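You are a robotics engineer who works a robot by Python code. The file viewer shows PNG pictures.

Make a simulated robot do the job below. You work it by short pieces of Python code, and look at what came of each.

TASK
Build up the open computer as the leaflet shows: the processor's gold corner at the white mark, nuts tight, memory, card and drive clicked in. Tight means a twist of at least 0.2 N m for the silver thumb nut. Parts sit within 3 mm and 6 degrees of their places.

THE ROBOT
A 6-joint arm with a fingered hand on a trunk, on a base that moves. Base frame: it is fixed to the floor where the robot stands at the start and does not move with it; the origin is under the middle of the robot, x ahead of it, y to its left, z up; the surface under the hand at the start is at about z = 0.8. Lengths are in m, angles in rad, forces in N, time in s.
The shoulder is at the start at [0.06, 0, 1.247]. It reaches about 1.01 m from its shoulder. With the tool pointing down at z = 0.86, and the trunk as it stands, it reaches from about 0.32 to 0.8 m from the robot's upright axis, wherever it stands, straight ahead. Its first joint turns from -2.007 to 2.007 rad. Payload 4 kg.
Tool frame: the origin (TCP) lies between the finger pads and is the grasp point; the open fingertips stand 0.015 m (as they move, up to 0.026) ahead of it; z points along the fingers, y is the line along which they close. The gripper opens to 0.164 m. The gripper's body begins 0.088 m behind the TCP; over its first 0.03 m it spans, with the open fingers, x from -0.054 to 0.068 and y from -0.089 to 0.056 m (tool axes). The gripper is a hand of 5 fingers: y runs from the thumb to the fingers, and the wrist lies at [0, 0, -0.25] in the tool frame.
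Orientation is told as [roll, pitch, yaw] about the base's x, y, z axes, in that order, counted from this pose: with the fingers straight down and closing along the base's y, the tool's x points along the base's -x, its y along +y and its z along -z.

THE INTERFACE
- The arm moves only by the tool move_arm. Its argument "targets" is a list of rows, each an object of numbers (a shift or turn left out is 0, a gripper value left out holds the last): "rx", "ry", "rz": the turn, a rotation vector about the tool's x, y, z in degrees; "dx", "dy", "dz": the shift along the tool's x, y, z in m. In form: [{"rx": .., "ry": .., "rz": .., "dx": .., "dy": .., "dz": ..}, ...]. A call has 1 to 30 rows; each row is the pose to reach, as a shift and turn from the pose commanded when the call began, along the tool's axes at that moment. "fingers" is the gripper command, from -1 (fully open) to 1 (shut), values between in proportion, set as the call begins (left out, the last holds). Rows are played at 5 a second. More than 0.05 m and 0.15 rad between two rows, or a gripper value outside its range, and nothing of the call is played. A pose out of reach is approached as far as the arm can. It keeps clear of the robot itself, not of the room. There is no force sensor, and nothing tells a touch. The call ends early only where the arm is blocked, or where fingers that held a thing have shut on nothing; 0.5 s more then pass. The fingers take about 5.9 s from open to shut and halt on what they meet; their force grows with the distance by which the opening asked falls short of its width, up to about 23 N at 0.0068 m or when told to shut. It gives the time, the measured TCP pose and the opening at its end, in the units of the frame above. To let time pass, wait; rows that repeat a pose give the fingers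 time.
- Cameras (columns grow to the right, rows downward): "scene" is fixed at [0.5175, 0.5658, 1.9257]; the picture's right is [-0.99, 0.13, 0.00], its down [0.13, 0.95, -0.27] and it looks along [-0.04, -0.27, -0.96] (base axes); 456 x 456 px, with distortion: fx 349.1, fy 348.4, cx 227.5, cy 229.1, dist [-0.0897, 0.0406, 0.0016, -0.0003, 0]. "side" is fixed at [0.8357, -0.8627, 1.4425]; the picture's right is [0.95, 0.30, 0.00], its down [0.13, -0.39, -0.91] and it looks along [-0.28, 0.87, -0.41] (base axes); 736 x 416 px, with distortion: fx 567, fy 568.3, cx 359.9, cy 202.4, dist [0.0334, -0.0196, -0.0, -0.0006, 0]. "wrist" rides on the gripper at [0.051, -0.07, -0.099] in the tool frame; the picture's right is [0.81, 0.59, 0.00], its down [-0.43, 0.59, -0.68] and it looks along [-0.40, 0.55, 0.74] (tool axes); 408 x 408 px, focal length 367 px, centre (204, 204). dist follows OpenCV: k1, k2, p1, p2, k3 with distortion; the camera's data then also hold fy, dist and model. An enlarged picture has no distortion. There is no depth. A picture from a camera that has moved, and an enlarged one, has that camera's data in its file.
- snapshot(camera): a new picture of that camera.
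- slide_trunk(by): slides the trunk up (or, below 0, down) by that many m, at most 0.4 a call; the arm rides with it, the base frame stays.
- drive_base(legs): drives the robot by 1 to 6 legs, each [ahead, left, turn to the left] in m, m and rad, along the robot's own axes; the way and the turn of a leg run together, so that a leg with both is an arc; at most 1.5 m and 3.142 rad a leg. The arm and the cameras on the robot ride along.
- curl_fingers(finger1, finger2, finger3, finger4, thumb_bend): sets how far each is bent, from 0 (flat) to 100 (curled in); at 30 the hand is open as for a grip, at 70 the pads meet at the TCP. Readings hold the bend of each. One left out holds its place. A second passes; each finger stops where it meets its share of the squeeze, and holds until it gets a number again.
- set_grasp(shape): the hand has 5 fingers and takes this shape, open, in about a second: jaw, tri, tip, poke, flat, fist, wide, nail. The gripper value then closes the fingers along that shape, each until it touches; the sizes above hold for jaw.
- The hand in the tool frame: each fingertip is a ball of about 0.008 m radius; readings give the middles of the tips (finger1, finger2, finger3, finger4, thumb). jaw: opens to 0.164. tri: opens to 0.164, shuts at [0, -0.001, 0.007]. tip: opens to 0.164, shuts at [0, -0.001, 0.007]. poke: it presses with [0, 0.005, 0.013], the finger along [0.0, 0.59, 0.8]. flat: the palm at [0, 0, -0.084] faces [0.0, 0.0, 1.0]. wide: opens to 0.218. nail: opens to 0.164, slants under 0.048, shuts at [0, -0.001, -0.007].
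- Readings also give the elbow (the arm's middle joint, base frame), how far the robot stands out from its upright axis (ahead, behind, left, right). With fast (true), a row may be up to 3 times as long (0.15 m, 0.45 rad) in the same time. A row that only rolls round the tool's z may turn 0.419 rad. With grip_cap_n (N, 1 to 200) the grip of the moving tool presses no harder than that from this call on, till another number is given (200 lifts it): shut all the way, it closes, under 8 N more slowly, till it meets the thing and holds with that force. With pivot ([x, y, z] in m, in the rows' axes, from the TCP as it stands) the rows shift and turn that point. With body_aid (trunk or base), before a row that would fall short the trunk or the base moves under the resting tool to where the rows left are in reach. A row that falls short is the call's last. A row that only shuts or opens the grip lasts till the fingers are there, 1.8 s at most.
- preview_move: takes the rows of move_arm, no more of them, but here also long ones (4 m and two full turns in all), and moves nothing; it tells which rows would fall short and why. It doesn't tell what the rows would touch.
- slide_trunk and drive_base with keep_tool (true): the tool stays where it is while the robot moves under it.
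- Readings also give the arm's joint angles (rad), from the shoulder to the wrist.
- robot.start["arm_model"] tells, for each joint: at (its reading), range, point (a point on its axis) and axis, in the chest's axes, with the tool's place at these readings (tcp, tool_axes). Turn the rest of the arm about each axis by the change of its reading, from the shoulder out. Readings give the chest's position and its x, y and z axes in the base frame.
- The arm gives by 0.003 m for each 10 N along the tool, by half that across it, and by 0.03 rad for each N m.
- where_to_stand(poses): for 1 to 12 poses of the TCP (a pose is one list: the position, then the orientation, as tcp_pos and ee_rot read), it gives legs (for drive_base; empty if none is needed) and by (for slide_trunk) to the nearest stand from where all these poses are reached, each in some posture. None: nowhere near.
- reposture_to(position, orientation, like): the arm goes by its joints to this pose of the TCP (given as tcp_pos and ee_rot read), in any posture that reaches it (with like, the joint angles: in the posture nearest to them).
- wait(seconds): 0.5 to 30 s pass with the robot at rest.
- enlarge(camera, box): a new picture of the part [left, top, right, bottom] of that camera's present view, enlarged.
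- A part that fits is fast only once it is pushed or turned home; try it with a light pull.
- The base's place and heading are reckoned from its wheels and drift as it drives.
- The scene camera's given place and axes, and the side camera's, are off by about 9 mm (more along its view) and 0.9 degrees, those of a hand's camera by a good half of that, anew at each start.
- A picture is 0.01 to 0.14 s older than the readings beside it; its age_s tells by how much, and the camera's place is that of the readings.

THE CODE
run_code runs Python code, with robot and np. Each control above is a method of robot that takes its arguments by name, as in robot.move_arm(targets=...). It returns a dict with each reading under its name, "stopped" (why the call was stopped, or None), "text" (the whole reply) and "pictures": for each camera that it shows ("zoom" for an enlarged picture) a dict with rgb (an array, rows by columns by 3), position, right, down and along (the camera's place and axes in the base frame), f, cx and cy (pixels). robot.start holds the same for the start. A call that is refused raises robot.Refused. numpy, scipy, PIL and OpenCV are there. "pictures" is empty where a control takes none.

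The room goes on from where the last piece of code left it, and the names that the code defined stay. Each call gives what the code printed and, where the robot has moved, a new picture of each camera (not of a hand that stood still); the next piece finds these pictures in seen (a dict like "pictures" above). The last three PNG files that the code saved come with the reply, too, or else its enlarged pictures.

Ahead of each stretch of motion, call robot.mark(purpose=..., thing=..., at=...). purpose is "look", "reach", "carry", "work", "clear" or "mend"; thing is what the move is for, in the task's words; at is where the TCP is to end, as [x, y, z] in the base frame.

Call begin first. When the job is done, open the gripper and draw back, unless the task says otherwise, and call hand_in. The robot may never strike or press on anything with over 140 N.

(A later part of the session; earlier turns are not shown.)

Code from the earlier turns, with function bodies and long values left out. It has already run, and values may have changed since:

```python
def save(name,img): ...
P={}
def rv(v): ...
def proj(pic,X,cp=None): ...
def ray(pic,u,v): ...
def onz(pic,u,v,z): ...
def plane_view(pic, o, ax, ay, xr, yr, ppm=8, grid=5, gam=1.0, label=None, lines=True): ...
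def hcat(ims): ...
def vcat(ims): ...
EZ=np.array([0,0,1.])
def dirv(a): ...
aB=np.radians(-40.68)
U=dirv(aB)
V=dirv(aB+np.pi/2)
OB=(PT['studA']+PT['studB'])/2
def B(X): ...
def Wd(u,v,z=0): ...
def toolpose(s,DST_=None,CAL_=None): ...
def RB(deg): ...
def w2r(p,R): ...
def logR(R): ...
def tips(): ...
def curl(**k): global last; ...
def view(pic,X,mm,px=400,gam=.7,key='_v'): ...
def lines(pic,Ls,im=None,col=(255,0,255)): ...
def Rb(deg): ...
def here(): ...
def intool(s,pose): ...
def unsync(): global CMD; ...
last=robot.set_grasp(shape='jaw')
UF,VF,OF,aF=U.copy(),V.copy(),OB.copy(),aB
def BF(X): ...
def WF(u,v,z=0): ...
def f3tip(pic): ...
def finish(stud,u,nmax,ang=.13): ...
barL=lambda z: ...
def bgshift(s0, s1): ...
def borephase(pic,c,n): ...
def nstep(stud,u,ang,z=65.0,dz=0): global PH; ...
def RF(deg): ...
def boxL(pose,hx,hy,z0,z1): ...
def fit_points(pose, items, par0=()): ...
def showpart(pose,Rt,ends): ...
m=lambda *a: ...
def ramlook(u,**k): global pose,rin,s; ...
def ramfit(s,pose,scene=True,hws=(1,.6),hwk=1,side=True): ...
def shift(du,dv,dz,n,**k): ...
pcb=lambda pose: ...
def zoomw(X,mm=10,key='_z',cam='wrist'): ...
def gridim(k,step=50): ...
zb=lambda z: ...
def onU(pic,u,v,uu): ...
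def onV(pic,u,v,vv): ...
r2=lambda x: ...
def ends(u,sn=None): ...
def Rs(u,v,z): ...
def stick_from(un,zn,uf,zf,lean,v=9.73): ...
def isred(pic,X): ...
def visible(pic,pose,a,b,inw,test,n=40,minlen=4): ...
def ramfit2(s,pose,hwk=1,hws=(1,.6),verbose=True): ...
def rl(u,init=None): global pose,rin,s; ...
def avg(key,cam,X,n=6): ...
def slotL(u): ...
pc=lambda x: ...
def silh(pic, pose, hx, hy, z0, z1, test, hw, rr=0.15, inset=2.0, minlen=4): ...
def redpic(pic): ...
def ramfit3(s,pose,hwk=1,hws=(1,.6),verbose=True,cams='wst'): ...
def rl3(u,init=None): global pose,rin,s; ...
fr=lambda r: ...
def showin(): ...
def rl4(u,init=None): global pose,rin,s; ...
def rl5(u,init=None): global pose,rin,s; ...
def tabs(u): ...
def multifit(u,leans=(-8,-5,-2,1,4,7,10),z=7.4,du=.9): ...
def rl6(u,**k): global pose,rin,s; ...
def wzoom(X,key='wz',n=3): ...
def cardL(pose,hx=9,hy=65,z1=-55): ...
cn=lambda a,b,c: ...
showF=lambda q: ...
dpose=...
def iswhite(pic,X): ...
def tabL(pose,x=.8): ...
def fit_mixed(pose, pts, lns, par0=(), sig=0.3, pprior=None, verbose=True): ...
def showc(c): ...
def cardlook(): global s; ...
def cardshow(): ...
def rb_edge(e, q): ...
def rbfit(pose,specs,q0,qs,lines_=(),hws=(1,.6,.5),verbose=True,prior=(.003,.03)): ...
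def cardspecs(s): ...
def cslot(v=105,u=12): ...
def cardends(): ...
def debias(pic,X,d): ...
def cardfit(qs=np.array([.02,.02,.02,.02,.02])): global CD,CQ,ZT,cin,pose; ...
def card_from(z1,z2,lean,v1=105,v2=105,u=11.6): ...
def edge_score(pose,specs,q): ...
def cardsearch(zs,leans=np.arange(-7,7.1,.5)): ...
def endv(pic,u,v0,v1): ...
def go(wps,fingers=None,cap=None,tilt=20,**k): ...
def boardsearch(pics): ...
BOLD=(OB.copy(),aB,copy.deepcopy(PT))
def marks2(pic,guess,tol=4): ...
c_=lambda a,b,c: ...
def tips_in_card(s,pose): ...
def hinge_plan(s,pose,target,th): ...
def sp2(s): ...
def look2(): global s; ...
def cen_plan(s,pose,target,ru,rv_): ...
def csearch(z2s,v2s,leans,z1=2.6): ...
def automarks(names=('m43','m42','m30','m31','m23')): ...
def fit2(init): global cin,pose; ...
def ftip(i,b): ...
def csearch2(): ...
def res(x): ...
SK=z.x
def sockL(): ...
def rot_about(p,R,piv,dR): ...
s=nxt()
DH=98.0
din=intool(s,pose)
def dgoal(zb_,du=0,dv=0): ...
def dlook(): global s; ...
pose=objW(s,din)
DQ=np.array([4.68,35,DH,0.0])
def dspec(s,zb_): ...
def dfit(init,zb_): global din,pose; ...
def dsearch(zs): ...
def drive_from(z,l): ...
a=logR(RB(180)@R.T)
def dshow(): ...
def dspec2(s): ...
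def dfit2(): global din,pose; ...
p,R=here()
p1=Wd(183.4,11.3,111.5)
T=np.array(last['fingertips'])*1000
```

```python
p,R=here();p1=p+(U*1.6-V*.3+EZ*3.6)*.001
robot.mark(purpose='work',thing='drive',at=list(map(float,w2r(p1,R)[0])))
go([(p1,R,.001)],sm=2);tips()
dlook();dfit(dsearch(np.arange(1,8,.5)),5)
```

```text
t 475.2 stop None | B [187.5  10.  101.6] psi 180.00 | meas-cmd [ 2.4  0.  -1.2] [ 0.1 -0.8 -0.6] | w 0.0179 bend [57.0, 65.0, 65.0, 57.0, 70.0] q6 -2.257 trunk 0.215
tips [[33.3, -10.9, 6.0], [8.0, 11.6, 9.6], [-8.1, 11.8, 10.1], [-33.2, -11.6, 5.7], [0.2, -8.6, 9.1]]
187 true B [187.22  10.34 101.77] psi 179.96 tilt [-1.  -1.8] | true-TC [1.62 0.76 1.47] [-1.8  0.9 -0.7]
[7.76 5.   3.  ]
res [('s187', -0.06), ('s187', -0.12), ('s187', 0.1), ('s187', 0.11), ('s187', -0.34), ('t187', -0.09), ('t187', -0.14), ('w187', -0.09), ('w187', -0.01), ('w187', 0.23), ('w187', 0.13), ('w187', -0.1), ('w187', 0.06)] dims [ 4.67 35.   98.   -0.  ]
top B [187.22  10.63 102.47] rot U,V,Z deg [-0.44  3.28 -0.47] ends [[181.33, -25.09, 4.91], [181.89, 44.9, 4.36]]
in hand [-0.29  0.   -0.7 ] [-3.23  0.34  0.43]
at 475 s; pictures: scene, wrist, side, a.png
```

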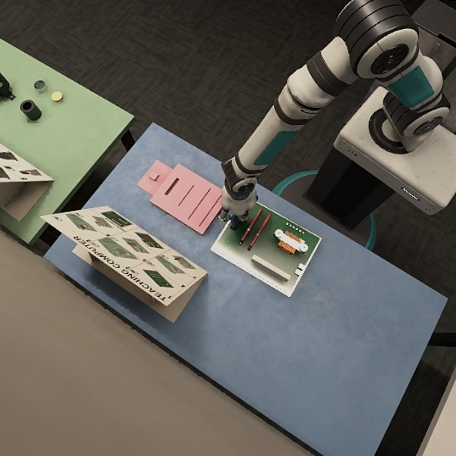

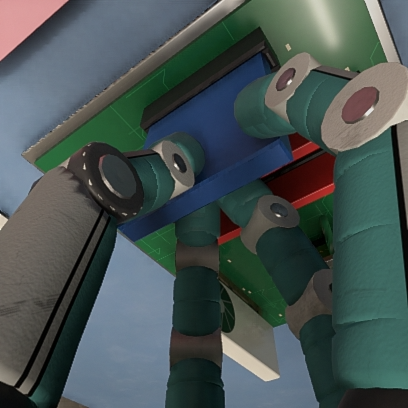

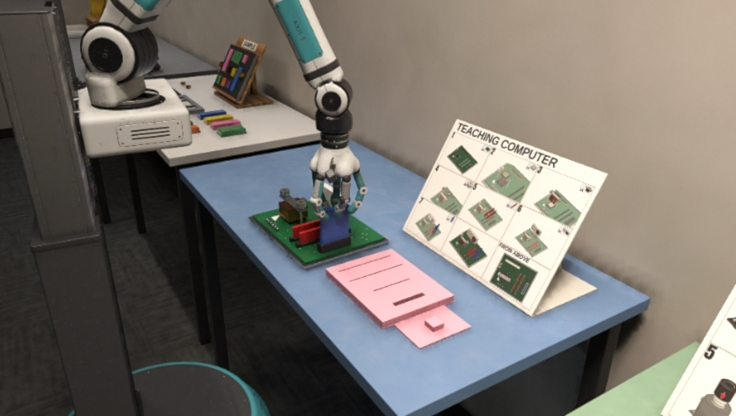

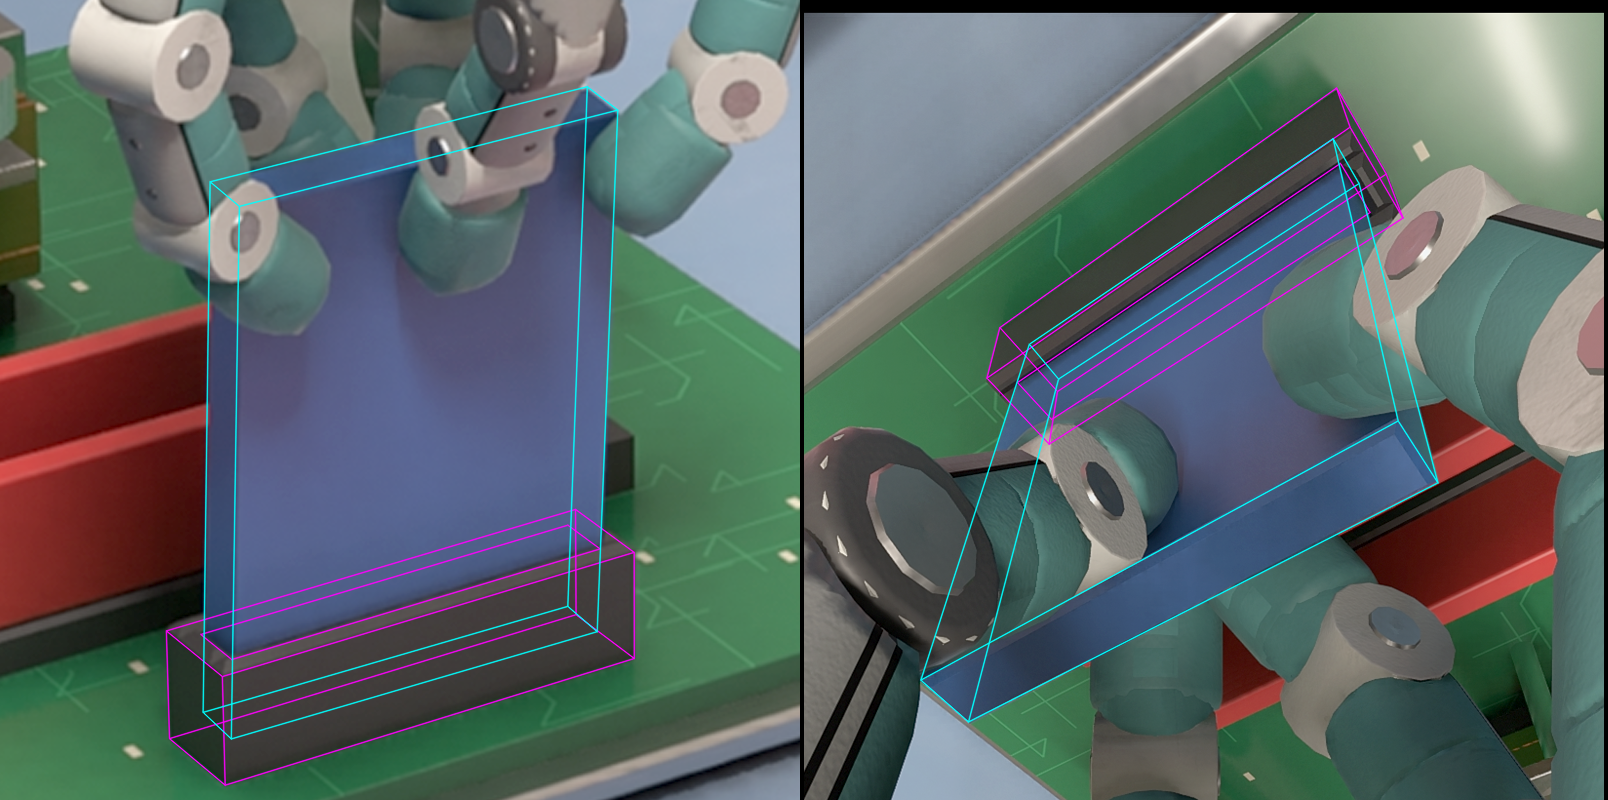

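```python
c=[(edge_score(drive_from(z,l),dspec(s,5),DQ),z,l) for z in np.arange(2,7,.3) for l in np.arange(1,5.1,.2)];b=max(c);print(np.round(b,2));dfit(drive_from(*b[1:]),5);dfit(pose,5)
p180,_=rbfit((Wd(181.71,9.19,129.09),Rs(.05,-.25,.06)),dspec('180',30),np.array([4.75,35,98,0]),np.array([.02,.02,2,.001]))
def oldboard(fn):
    global U,V,OB,aB
    keep=(U,V,OB,aB);OB,aB=BOLD[0],BOLD[1];U,V=dirv(aB),dirv(aB+np.pi/2)
    try: return fn()
    finally: U,V,OB,aB=keep
def f():
    ims=[]
    for k in('w139','w143','w146'):
        kk=view(k,Wd(182,30,10),30,600,gam=.35,key='_a');ims.append(P[kk]['rgb'])
    return hcat(ims)
save('b.png',oldboard(f))
avg('tF','scene',WF(437,30,0),6)
save('c.png',hcat([gridim(view('w179',WF(437,-5,-3),12,600,gam=.6,key='_p')),gridim(view('tF',WF(437,-3,-3),12,600,gam=.6,key='_q')),gridim(view('tD',Wd(182,-22,10),12,600,gam=.5,key='_r'))]))
```

```text
[8.27 5.9  3.6 ]
res [('s187', -0.06), ('s187', -0.12), ('s187', 0.1), ('s187', 0.11), ('s187', -0.33), ('t187', -0.09), ('t187', -0.15), ('w187', -0.09), ('w187', -0.01), ('w187', 0.23), ('w187', 0.13), ('w187', -0.1), ('w187', 0.07)] dims [ 4.67 35.   98.   -0.  ]
top B [187.22  10.63 102.47] rot U,V,Z deg [-0.44  3.28 -0.46] ends [[181.33, -25.09, 4.91], [181.88, 44.9, 4.36]]
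in hand [-0.29 -0.   -0.7 ] [-3.23  0.34  0.42]
res [('s187', -0.06), ('s187', -0.12), ('s187', 0.1), ('s187', 0.11), ('s187', -0.34), ('t187', -0.08), ('t187', -0.14), ('w187', -0.09), ('w187', -0.01), ('w187', 0.22), ('w187', 0.13), ('w187', -0.1), ('w187', 0.07)] dims [ 4.67 35.   98.   -0.  ]
top B [187.22  10.64 102.47] rot U,V,Z deg [-0.44  3.28 -0.47] ends [[181.33, -25.09, 4.91], [181.88, 44.9, 4.36]]
in hand [-0.29  0.   -0.7 ] [-3.23  0.34  0.43]
res [('s180', 0.19), ('s180', 0.0), ('s180', -0.08), ('s180', -0.09), ('s180', 0.06), ('t180', -0.19), ('t180', -0.06), ('w180', -0.03), ('w180', 0.07), ('w180', -0.03), ('w180', -0.03), ('w180', 0.08), ('w180', -0.02), ('s180', -0.02), ('w180', 0.03), ('w180', -0.05)] dims [ 4.75 35.02 98.28 -0.  ]
at 475 s; pictures: a.png, b.png, c.png
```

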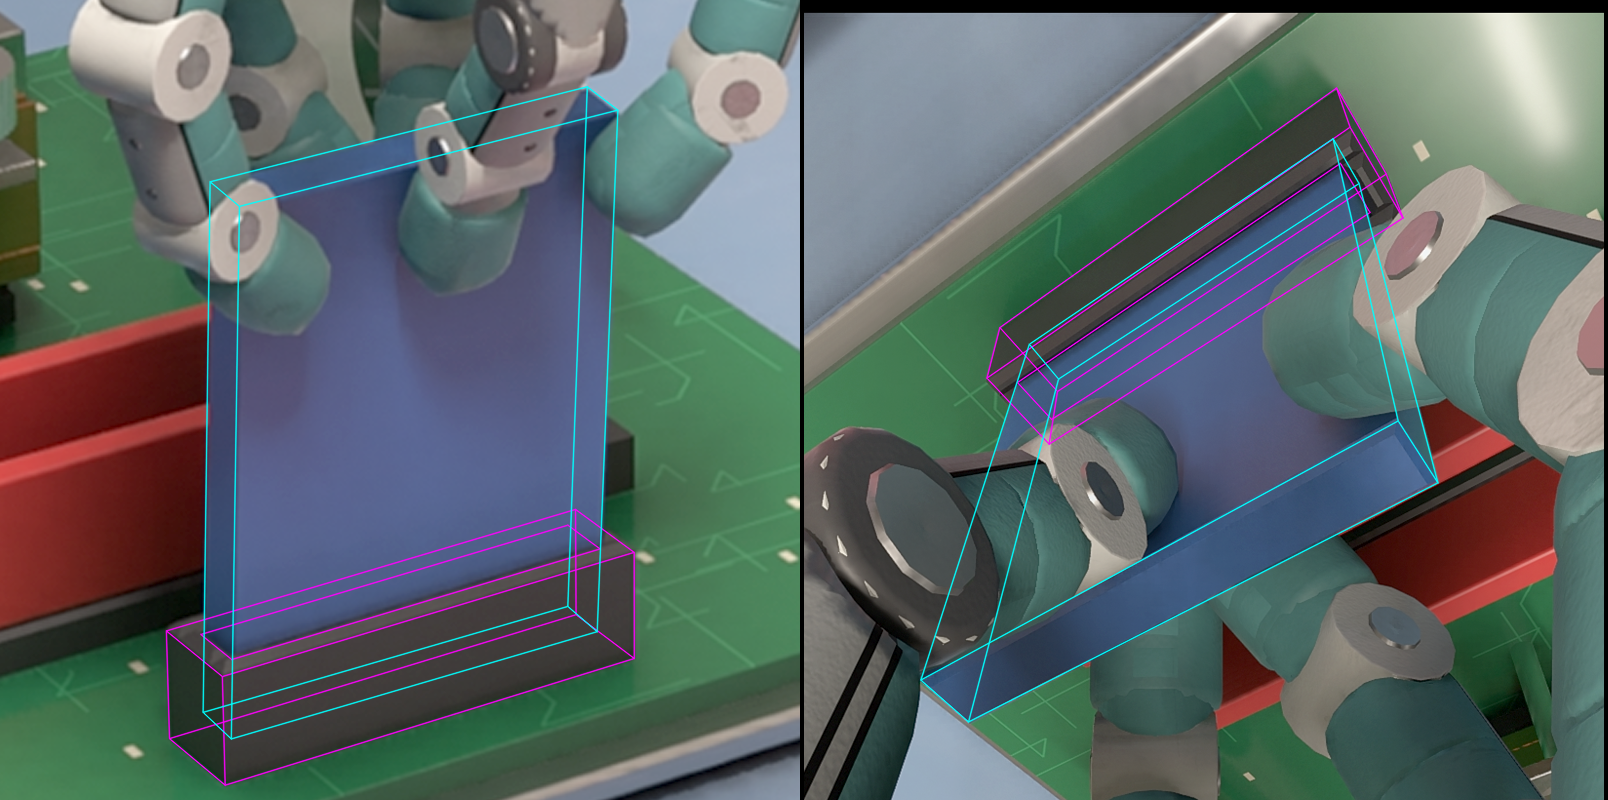

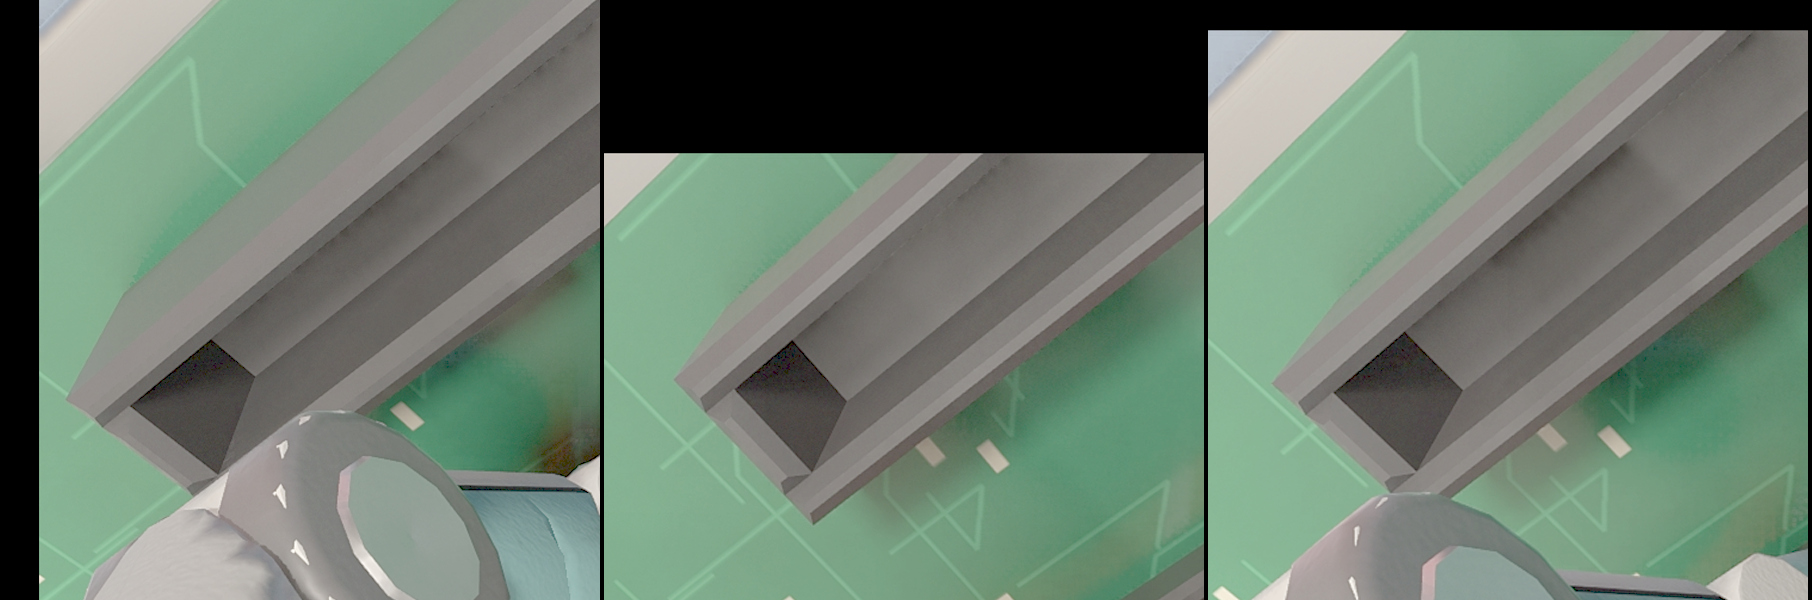

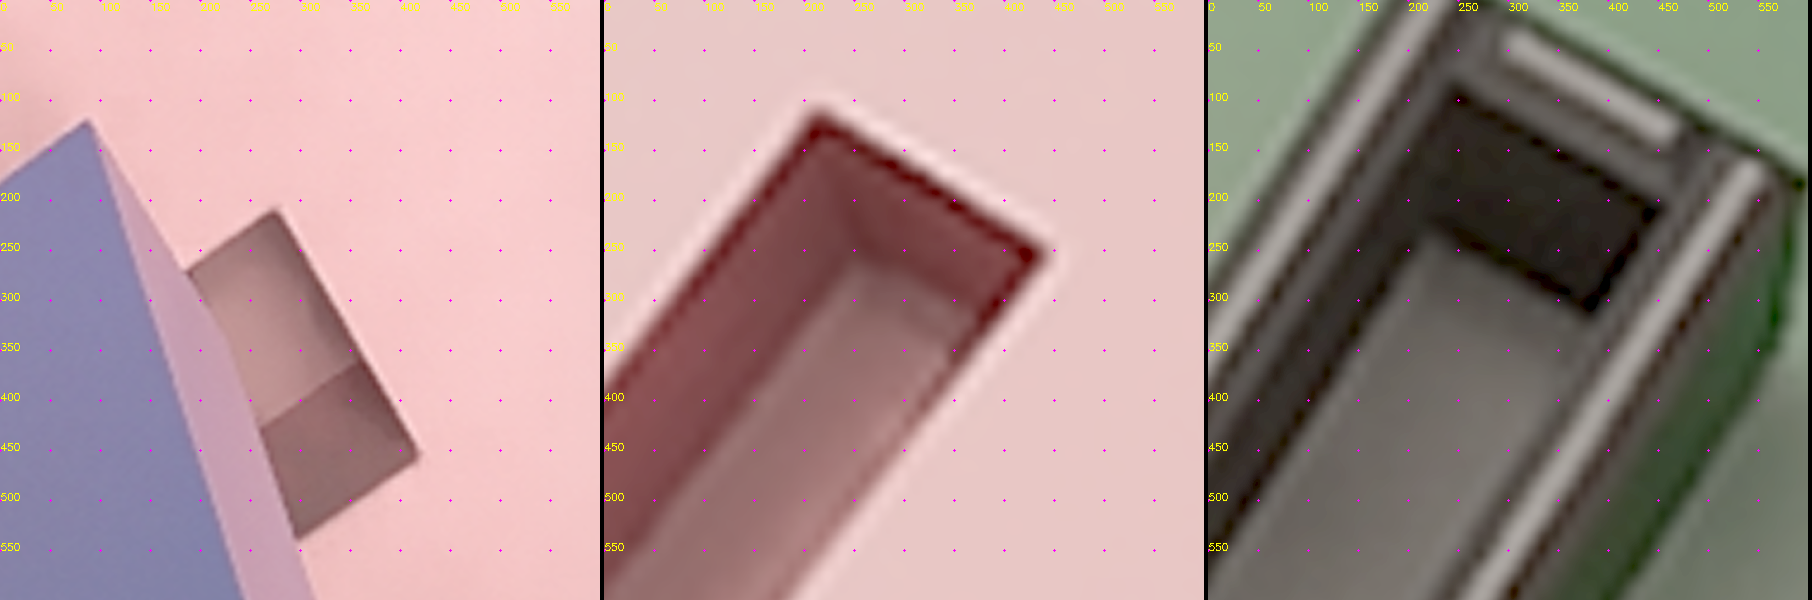

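```python
def f():
    for k,t,fl,t2 in[('w139',(219,473),(255,377),(132,406)),('w143',(208,471),(243,401),(132,389)),('w146',(208,470),(255,390),(127,392))]:
        view(k,Wd(182,30,10),30,600,gam=.35,key='_a');X=onz('_a',*t,zb(20.2));X2=onz('_a',*t2,zb(20.2))
        zs=np.arange(-3,10,.05);e=[np.linalg.norm(proj('_a',Wd(*B(X)[:2],z))-fl) for z in zs];print(k,np.round(B(X),2),np.round(B(X2),2),'floor z',round(zs[np.argmin(e)],2),round(min(e),2))
oldboard(f)
X=onz('_p',420,459,zb(1.7));print(BF(X),BF(onz('_p',276,207,zb(1.7))))
c,d=ray('_p',310,393);t=((X-c)@UF)/(d@UF);print('pocket floor',BF(c+t*d))
def dtop(k): return plane_view(k,Wd(182,0,0),V,EZ,(30,56),(88,108),ppm=14,grid=2,gam=.7)
save('a.png',vcat([hcat([dtop('s%d'%i) for i in(182,183,184)]),hcat([dtop('s%d'%i) for i in(185,186,187)])]))
```

```text
w139 [176.73  45.44  20.2 ] [186.81  45.51  20.2 ] floor z 2.2 0.3
w143 [176.84  45.48  20.2 ] [186.96  45.41  20.2 ] floor z 2.1 0.92
w146 [176.91  45.6   20.2 ] [187.04  45.47  20.2 ] floor z 1.9 0.96
[430.5359  -6.218    1.7   ] [442.1241  -6.3185   1.7   ]
pocket floor [430.5359  -2.8127 -11.755 ]
at 475 s; pictures: a.png
```

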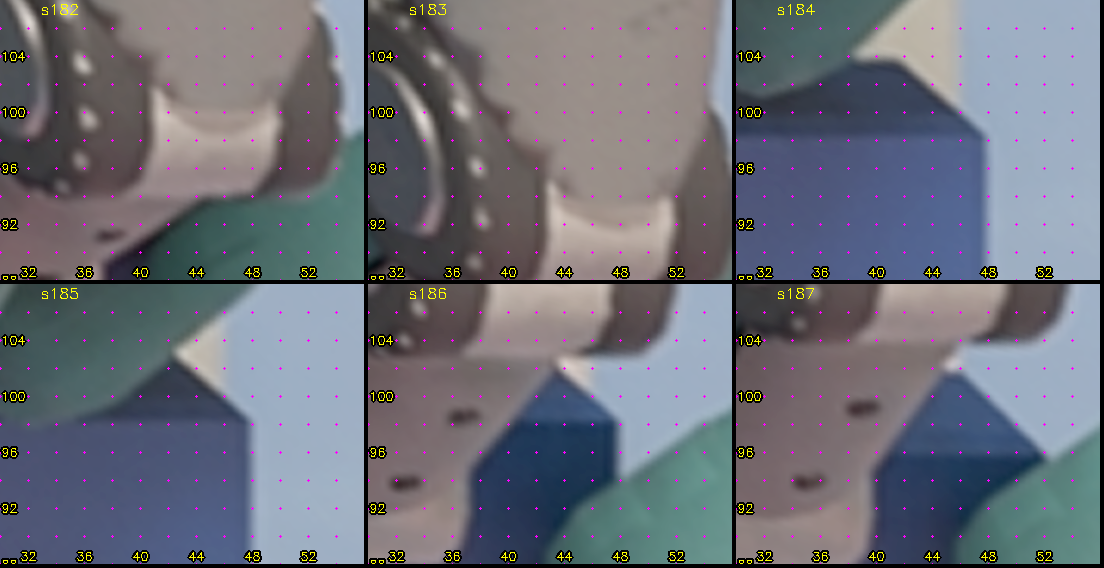

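```python
SK[0],SK[1]=181.93,10.05
def dsearch(zs,ls=np.arange(-4.5,4.6,.5)):
    c=[(edge_score(drive_from(z,l),dspec(s,5),DQ),z,l) for z in zs for l in ls];b=max(c);print(np.round(b,2));return drive_from(*b[1:])
DQ[0]=4.75
p,R=here();p1=p+(-U*4.2-V*.3+EZ*2)*.001
go([(p1,R,.0012)],sm=2);tips()
dlook();dfit(dsearch(np.arange(2,10,.5)),5)
```

```text
t 476.7 stop None | B [182.4   9.5 103.9] psi 180.00 | meas-cmd [-0.6 -0.5  0.1] [-0.2  0.   0.6] | w 0.0179 bend [57.0, 65.0, 65.0, 57.0, 70.0] q6 -2.257 trunk 0.215
tips [[32.7, -10.0, 5.3], [6.5, 12.2, 10.5], [-8.1, 11.8, 10.1], [-33.1, -9.7, 6.3], [0.4, -7.7, 7.7]]
188 true B [182.87   8.84 103.91] psi -179.97 tilt [-2.2 -0.5] | true-TC [ 1.49 -0.44  1.61] [-0.6  2.2  0.6]
[ 7.82  7.   -0.5 ]
res [('s188', 0.07), ('s188', 0.17), ('s188', 0.15), ('s188', 0.01), ('s188', 0.04), ('t188', -0.02), ('t188', 0.6), ('w188', 0.03), ('w188', -0.01), ('w188', -0.09), ('w188', -0.16), ('w188', 0.0), ('w188', 0.01)] dims [ 4.78 35.   98.   -0.  ]
top B [180.96   9.32 105.34] rot U,V,Z deg [ 0.03 -1.03  0.02] ends [[182.73, -25.62, 7.34], [182.7, 44.38, 7.38]]
in hand [-0.48  1.91 -1.43] [ 1.15 -0.06  0.01]
at 477 s; pictures: scene, wrist, side, a.png
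```

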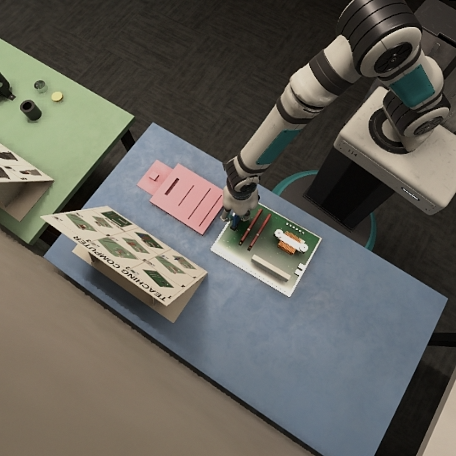

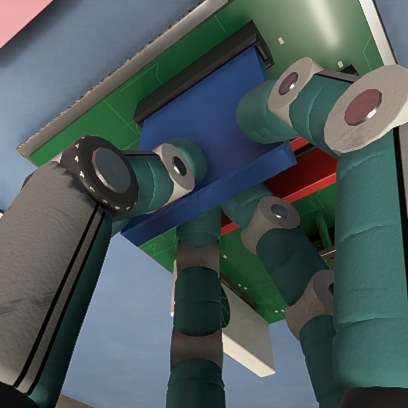

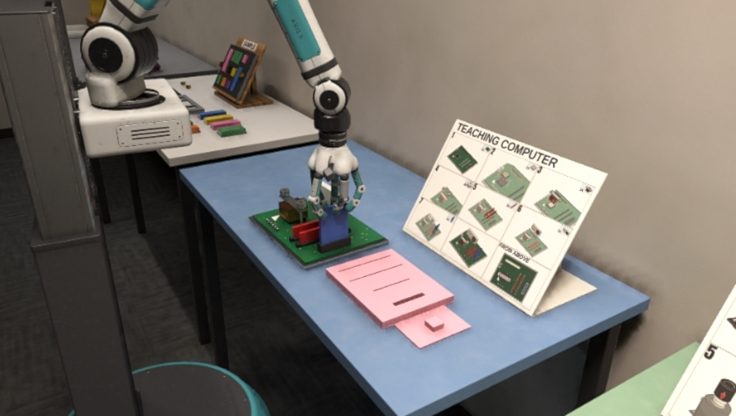

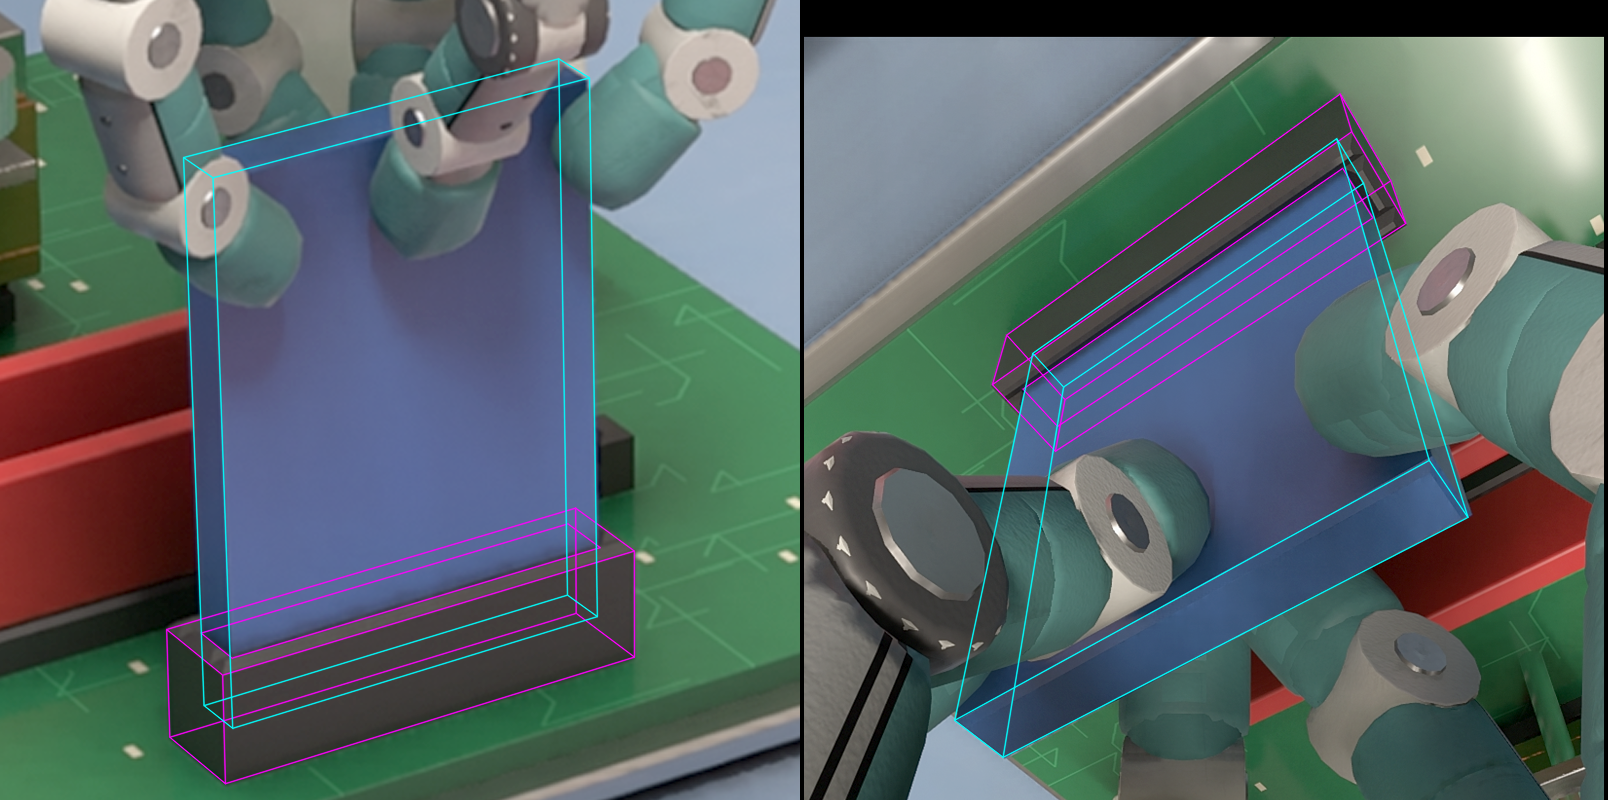

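```python
X=p180[0]+p180[1]@m(4.75,-27,-96);p179=(Wd(443.86,25.59,119.87),Rs(-.05,-5.95,-1.79));X9=p179[0]+p179[1]@m(3,-30,-96);X8=p179[0]+p179[1]@m(4.75,29,-96)
r1=hcat([P[view('s180',X,11,600,gam=.5,key='_a')]['rgb'],P[view('s179',X9,11,600,gam=.7,key='_a')]['rgb'],P[view('s179',X8,11,600,gam=.7,key='_a')]['rgb']])
T=Wd(182,-23,101)
r2_=hcat([gridim(view('w184',T,8,600,gam=.6,key='_p')),gridim(view('s184',T,8,600,gam=.6,key='_q')),gridim(view('sE',dpose[0]+dpose[1]@m(0,-33,0),8,600,gam=.8,key='_r'))])
save('a.png',vcat([r1,r2_]))
```

```text
at 477 s; pictures: a.png
```

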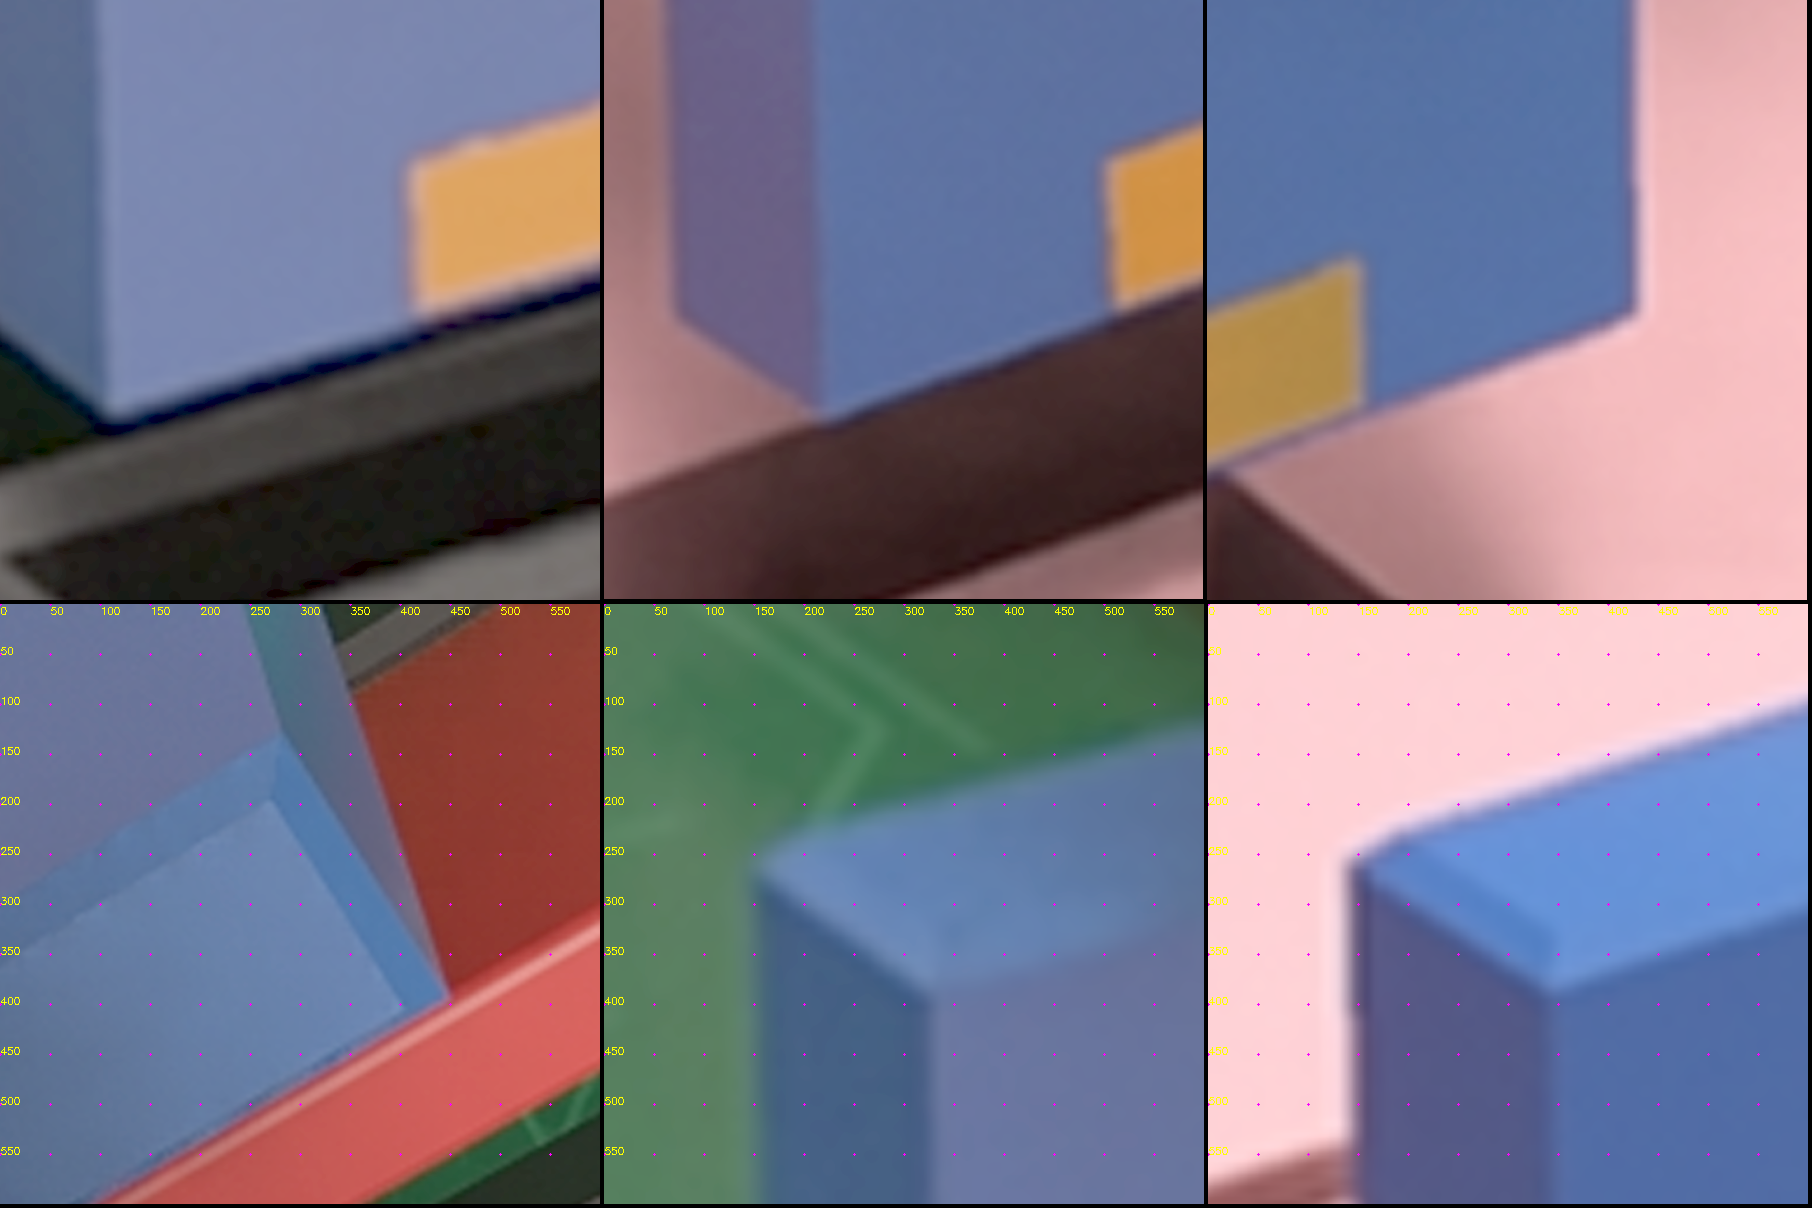

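```python
p,R=here();piv=p+R[:,2]*.009;pn,Rn=rot_about(p,R,piv,rv(V*np.radians(6.1)));pn=pn+(U*1.0+V*.5)*.001;print(B(pn))
robot.mark(purpose='mend',thing='drive',at=list(map(float,w2r(pn+EZ*.020,Rn)[0])))
go([(pn+EZ*.007,Rn,.002),(pn+EZ*.020,Rn,.003)],w=.03,sm=2);tips()
def dsearch_free():
    p,R=toolpose(s);best=(0,None)
    for a in np.arange(-3,9.1,.5):
        for y in np.arange(0,4.1,.5):
            Rc_=rv(np.array([np.radians(a),0,0]))@np.array([[0,-1,0],[-1,0,0],[0,0,-1.]]);q=(p+R@np.array([din[0][0],y*.001,din[0][2]]),R@Rc_);zb_=B(q[0])[2]-DH
            sc=edge_score(q,dspec(s,zb_),DQ)
            if sc>best[0]: best=(sc,q,zb_,a,y)
    print(best[0],best[2:]);return best[1],best[2]
dlook();dfit(*dsearch_free())
```

```text
[184.827    9.3405 103.856 ]
t 479.2 stop None | B [183.   10.6 124.2] psi -179.84 | meas-cmd [-1.8  1.2  0.4] [-0.4 -3.7  2.3] | w 0.0176 bend [58.0, 65.0, 65.0, 58.0, 70.0] q6 -2.423 trunk 0.215
tips [[33.0, -8.7, 5.6], [8.4, 11.8, 10.0], [-8.1, 11.8, 10.1], [-32.4, -9.1, 5.7], [-0.2, -8.1, 6.3]]
189 true B [184.24   9.97 123.59] psi -179.92 tilt [-106.3   -2.3] | true-TC [0.94 0.2  1.34] [-2.3 -0.   1.5]
8.24497606044983 (np.float64(27.383346376013336), np.float64(9.0), np.float64(3.5))
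res [('s189', 0.05), ('s189', -0.12), ('s189', 0.01), ('s189', -0.03), ('s189', -0.04), ('t189', -0.0), ('t189', 0.1), ('w189', 0.02), ('w189', 0.08), ('w189', 0.02), ('w189', 0.01), ('w189', 0.01), ('w189', 0.02), ('s189', 0.26), ('w189', -0.02), ('w189', -0.05)] dims [ 4.81 35.04 98.01 -0.  ]
top B [180.37  10.13 125.48] rot U,V,Z deg [-0.36 -3.53 -0.16] ends [[186.3, -25.49, 27.88], [186.51, 44.5, 27.45]]
in hand [-0.16  4.06 -1.47] [9.63 0.23 0.27]
at 479 s; pictures: scene, wrist, side, a.png
```

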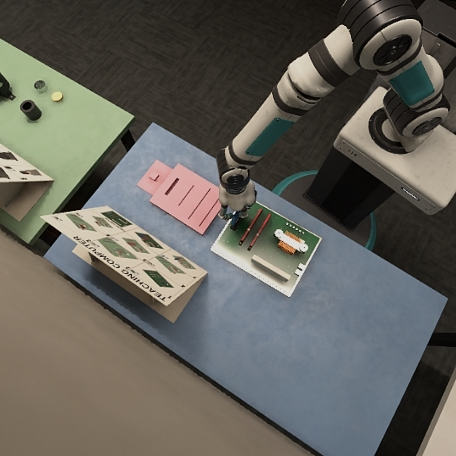

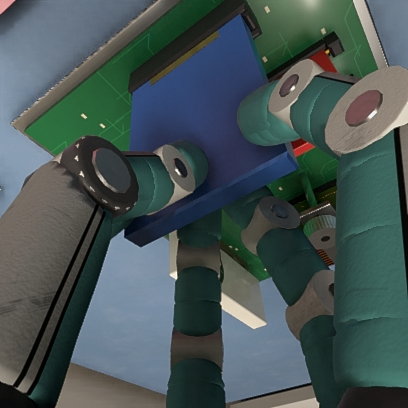

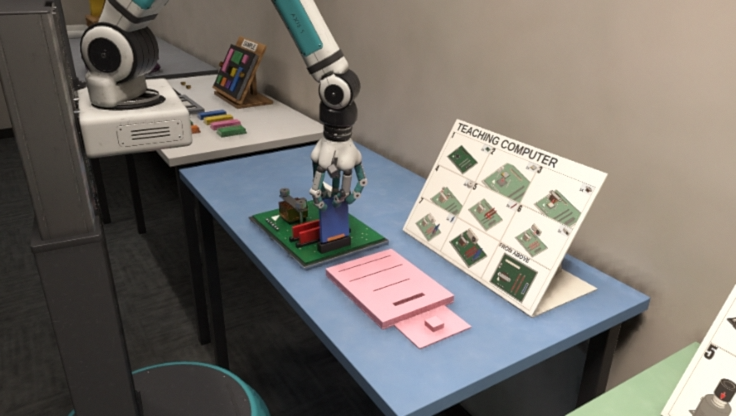

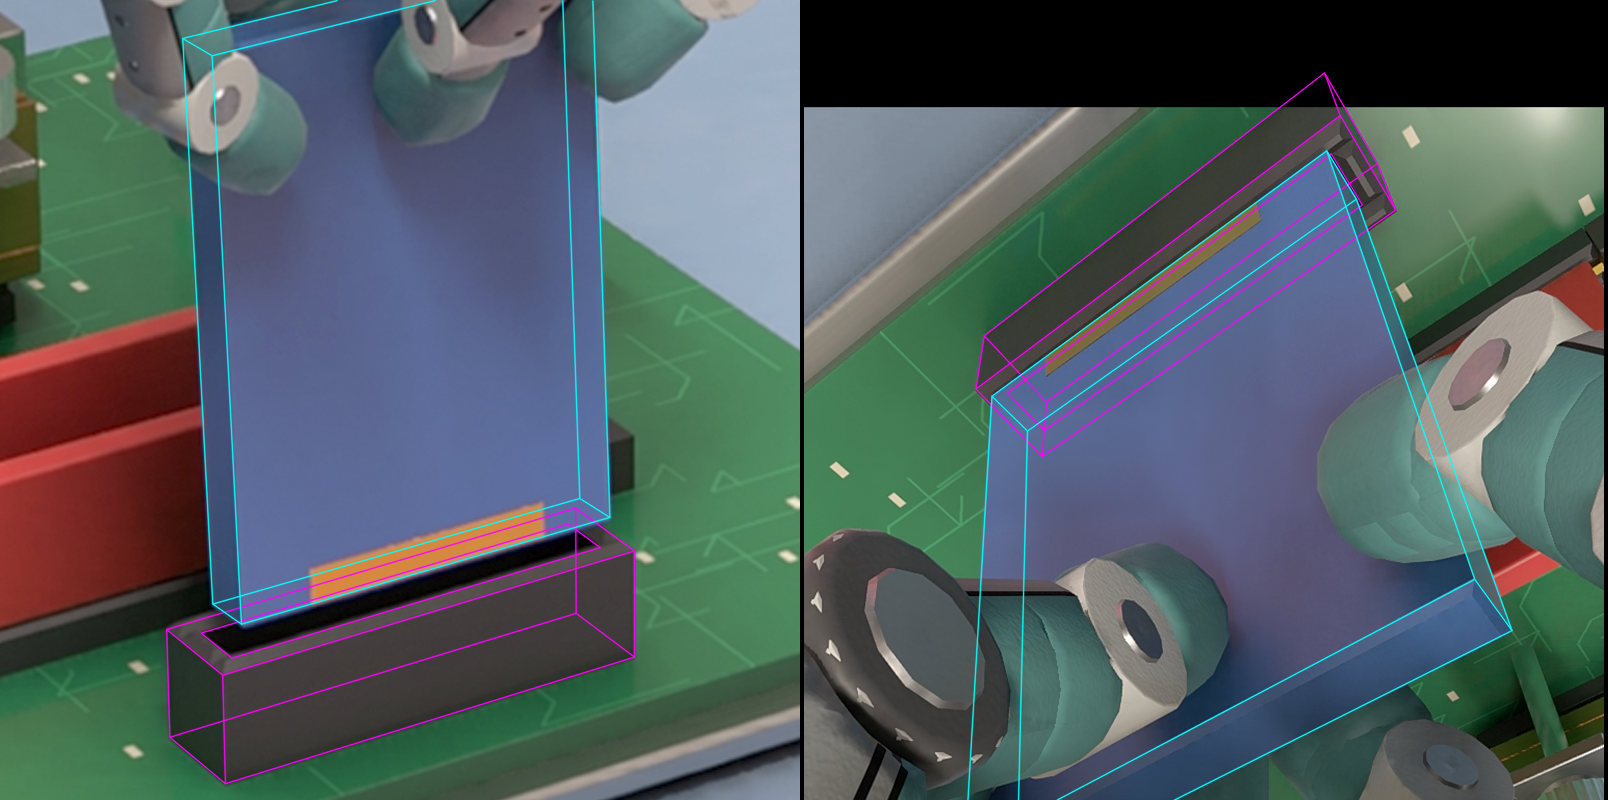

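```python
def dsearch_free():
    p,R=toolpose(s);best=(0,None);a0=np.degrees(logR(din[1]@np.array([[0,-1,0],[-1,0,0],[0,0,-1.]])))[0]
    for a in a0+np.arange(-4,4.1,.5):
        for y in din[0][1]*1000+np.arange(-2,2.1,.5):
          for dz in(-1,0,1):
            Rc_=rv(np.array([np.radians(a),0,0]))@np.array([[0,-1,0],[-1,0,0],[0,0,-1.]]);q=(p+R@np.array([din[0][0],y*.001,din[0][2]+dz*.001]),R@Rc_);zb_=B(q[0])[2]-DH
            sc=edge_score(q,dspec(s,zb_),DQ)
            if sc>best[0]: best=(sc,q,zb_,a,y)
    print(np.round((best[0],)+best[2:],2));return best[1],best[2]
robot.mark(purpose='mend',thing='drive',at=list(map(float,w2r(*dgoal(6))[0])))
g1=dgoal(25,du=-.5);go([(g1[0],g1[1],.002)],w=.02,sm=2)
dlook();dfit(*dsearch_free())
bt=B(pose[0]+pose[1]@m(0,0,-DH));assert np.hypot(*(bt[:2]-SK[:2]))<1.8
g1=dgoal(23);g2=dgoal(15);g3=dgoal(6)
go([(g1[0],g1[1],.0012),(g2[0],g2[1],.002),(g3[0],g3[1],.003)],w=.005,sm=2);tips()
dlook();dfit(*dsearch_free())
```

```text
t 480.4 stop None | B [185.    9.3 121.2] psi -179.88 | meas-cmd [-0.1 -0.6  0.3] [ 2.8 -3.  -3.4] | w 0.0176 bend [58.0, 65.0, 65.0, 58.0, 70.0] q6 -2.512 trunk 0.215
190 true B [185.6    9.35 120.81] psi -179.80 tilt [-163.5    7.8] | true-TC [ 1.36 -0.36  1.28] [ 1.8 -3.8 -0.8]
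[ 9.25 24.92  9.63  4.06]
res [('s190', 0.16), ('s190', -0.06), ('s190', -0.08), ('s190', -0.1), ('s190', 0.06), ('t190', -0.08), ('t190', 0.11), ('w190', 0.0), ('w190', 0.11), ('w190', -0.02), ('w190', -0.01), ('w190', 0.06), ('w190', -0.03), ('s190', 0.17), ('w190', -0.0), ('w190', -0.05)] dims [ 4.81 35.03 98.01 -0.  ]
top B [181.71   9.46 122.94] rot U,V,Z deg [ 0.19 -0.55 -0.15] ends [[182.56, -25.22, 24.83], [182.75, 44.78, 25.06]]
in hand [-0.13  4.18 -1.46] [9.96 0.26 0.29]
t 482.9 stop None | B [185.3   9.8 102.9] psi -179.98 | meas-cmd [-0.5 -0.1  1.1] [-2.9 -0.9 -4.7] | w 0.0174 bend [58.0, 65.0, 65.0, 58.0, 70.0] q6 -2.524 trunk 0.215
tips [[33.0, -8.7, 5.6], [7.7, 12.9, 9.8], [-8.1, 11.8, 10.1], [-32.4, -9.1, 5.7], [-0.2, -8.1, 6.3]]
191 true B [185.68   9.54 102.32] psi -179.85 tilt [-171.     2.5] | true-TC [ 1.33 -0.74  1.77] [-0.3 -5.9 -3.3]
[8.94 6.48 9.96 4.18]
res [('s191', 0.06), ('s191', -0.01), ('s191', 0.14), ('s191', 0.13), ('s191', -0.04), ('t191', -0.01), ('t191', 0.04), ('w191', 0.04), ('w191', -0.02), ('w191', -0.0), ('w191', 0.0), ('w191', -0.05), ('w191', 0.01)] dims [ 4.78 35.01 98.   -0.  ]
top B [182.05   9.57 104.83] rot U,V,Z deg [-0.02 -0.36  0.02] ends [[182.67, -25.46, 6.84], [182.64, 44.54, 6.82]]
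in hand [-0.05  4.01 -1.85] [10.2   0.18  0.11]
at 483 s; pictures: scene, wrist, side, a.png
```

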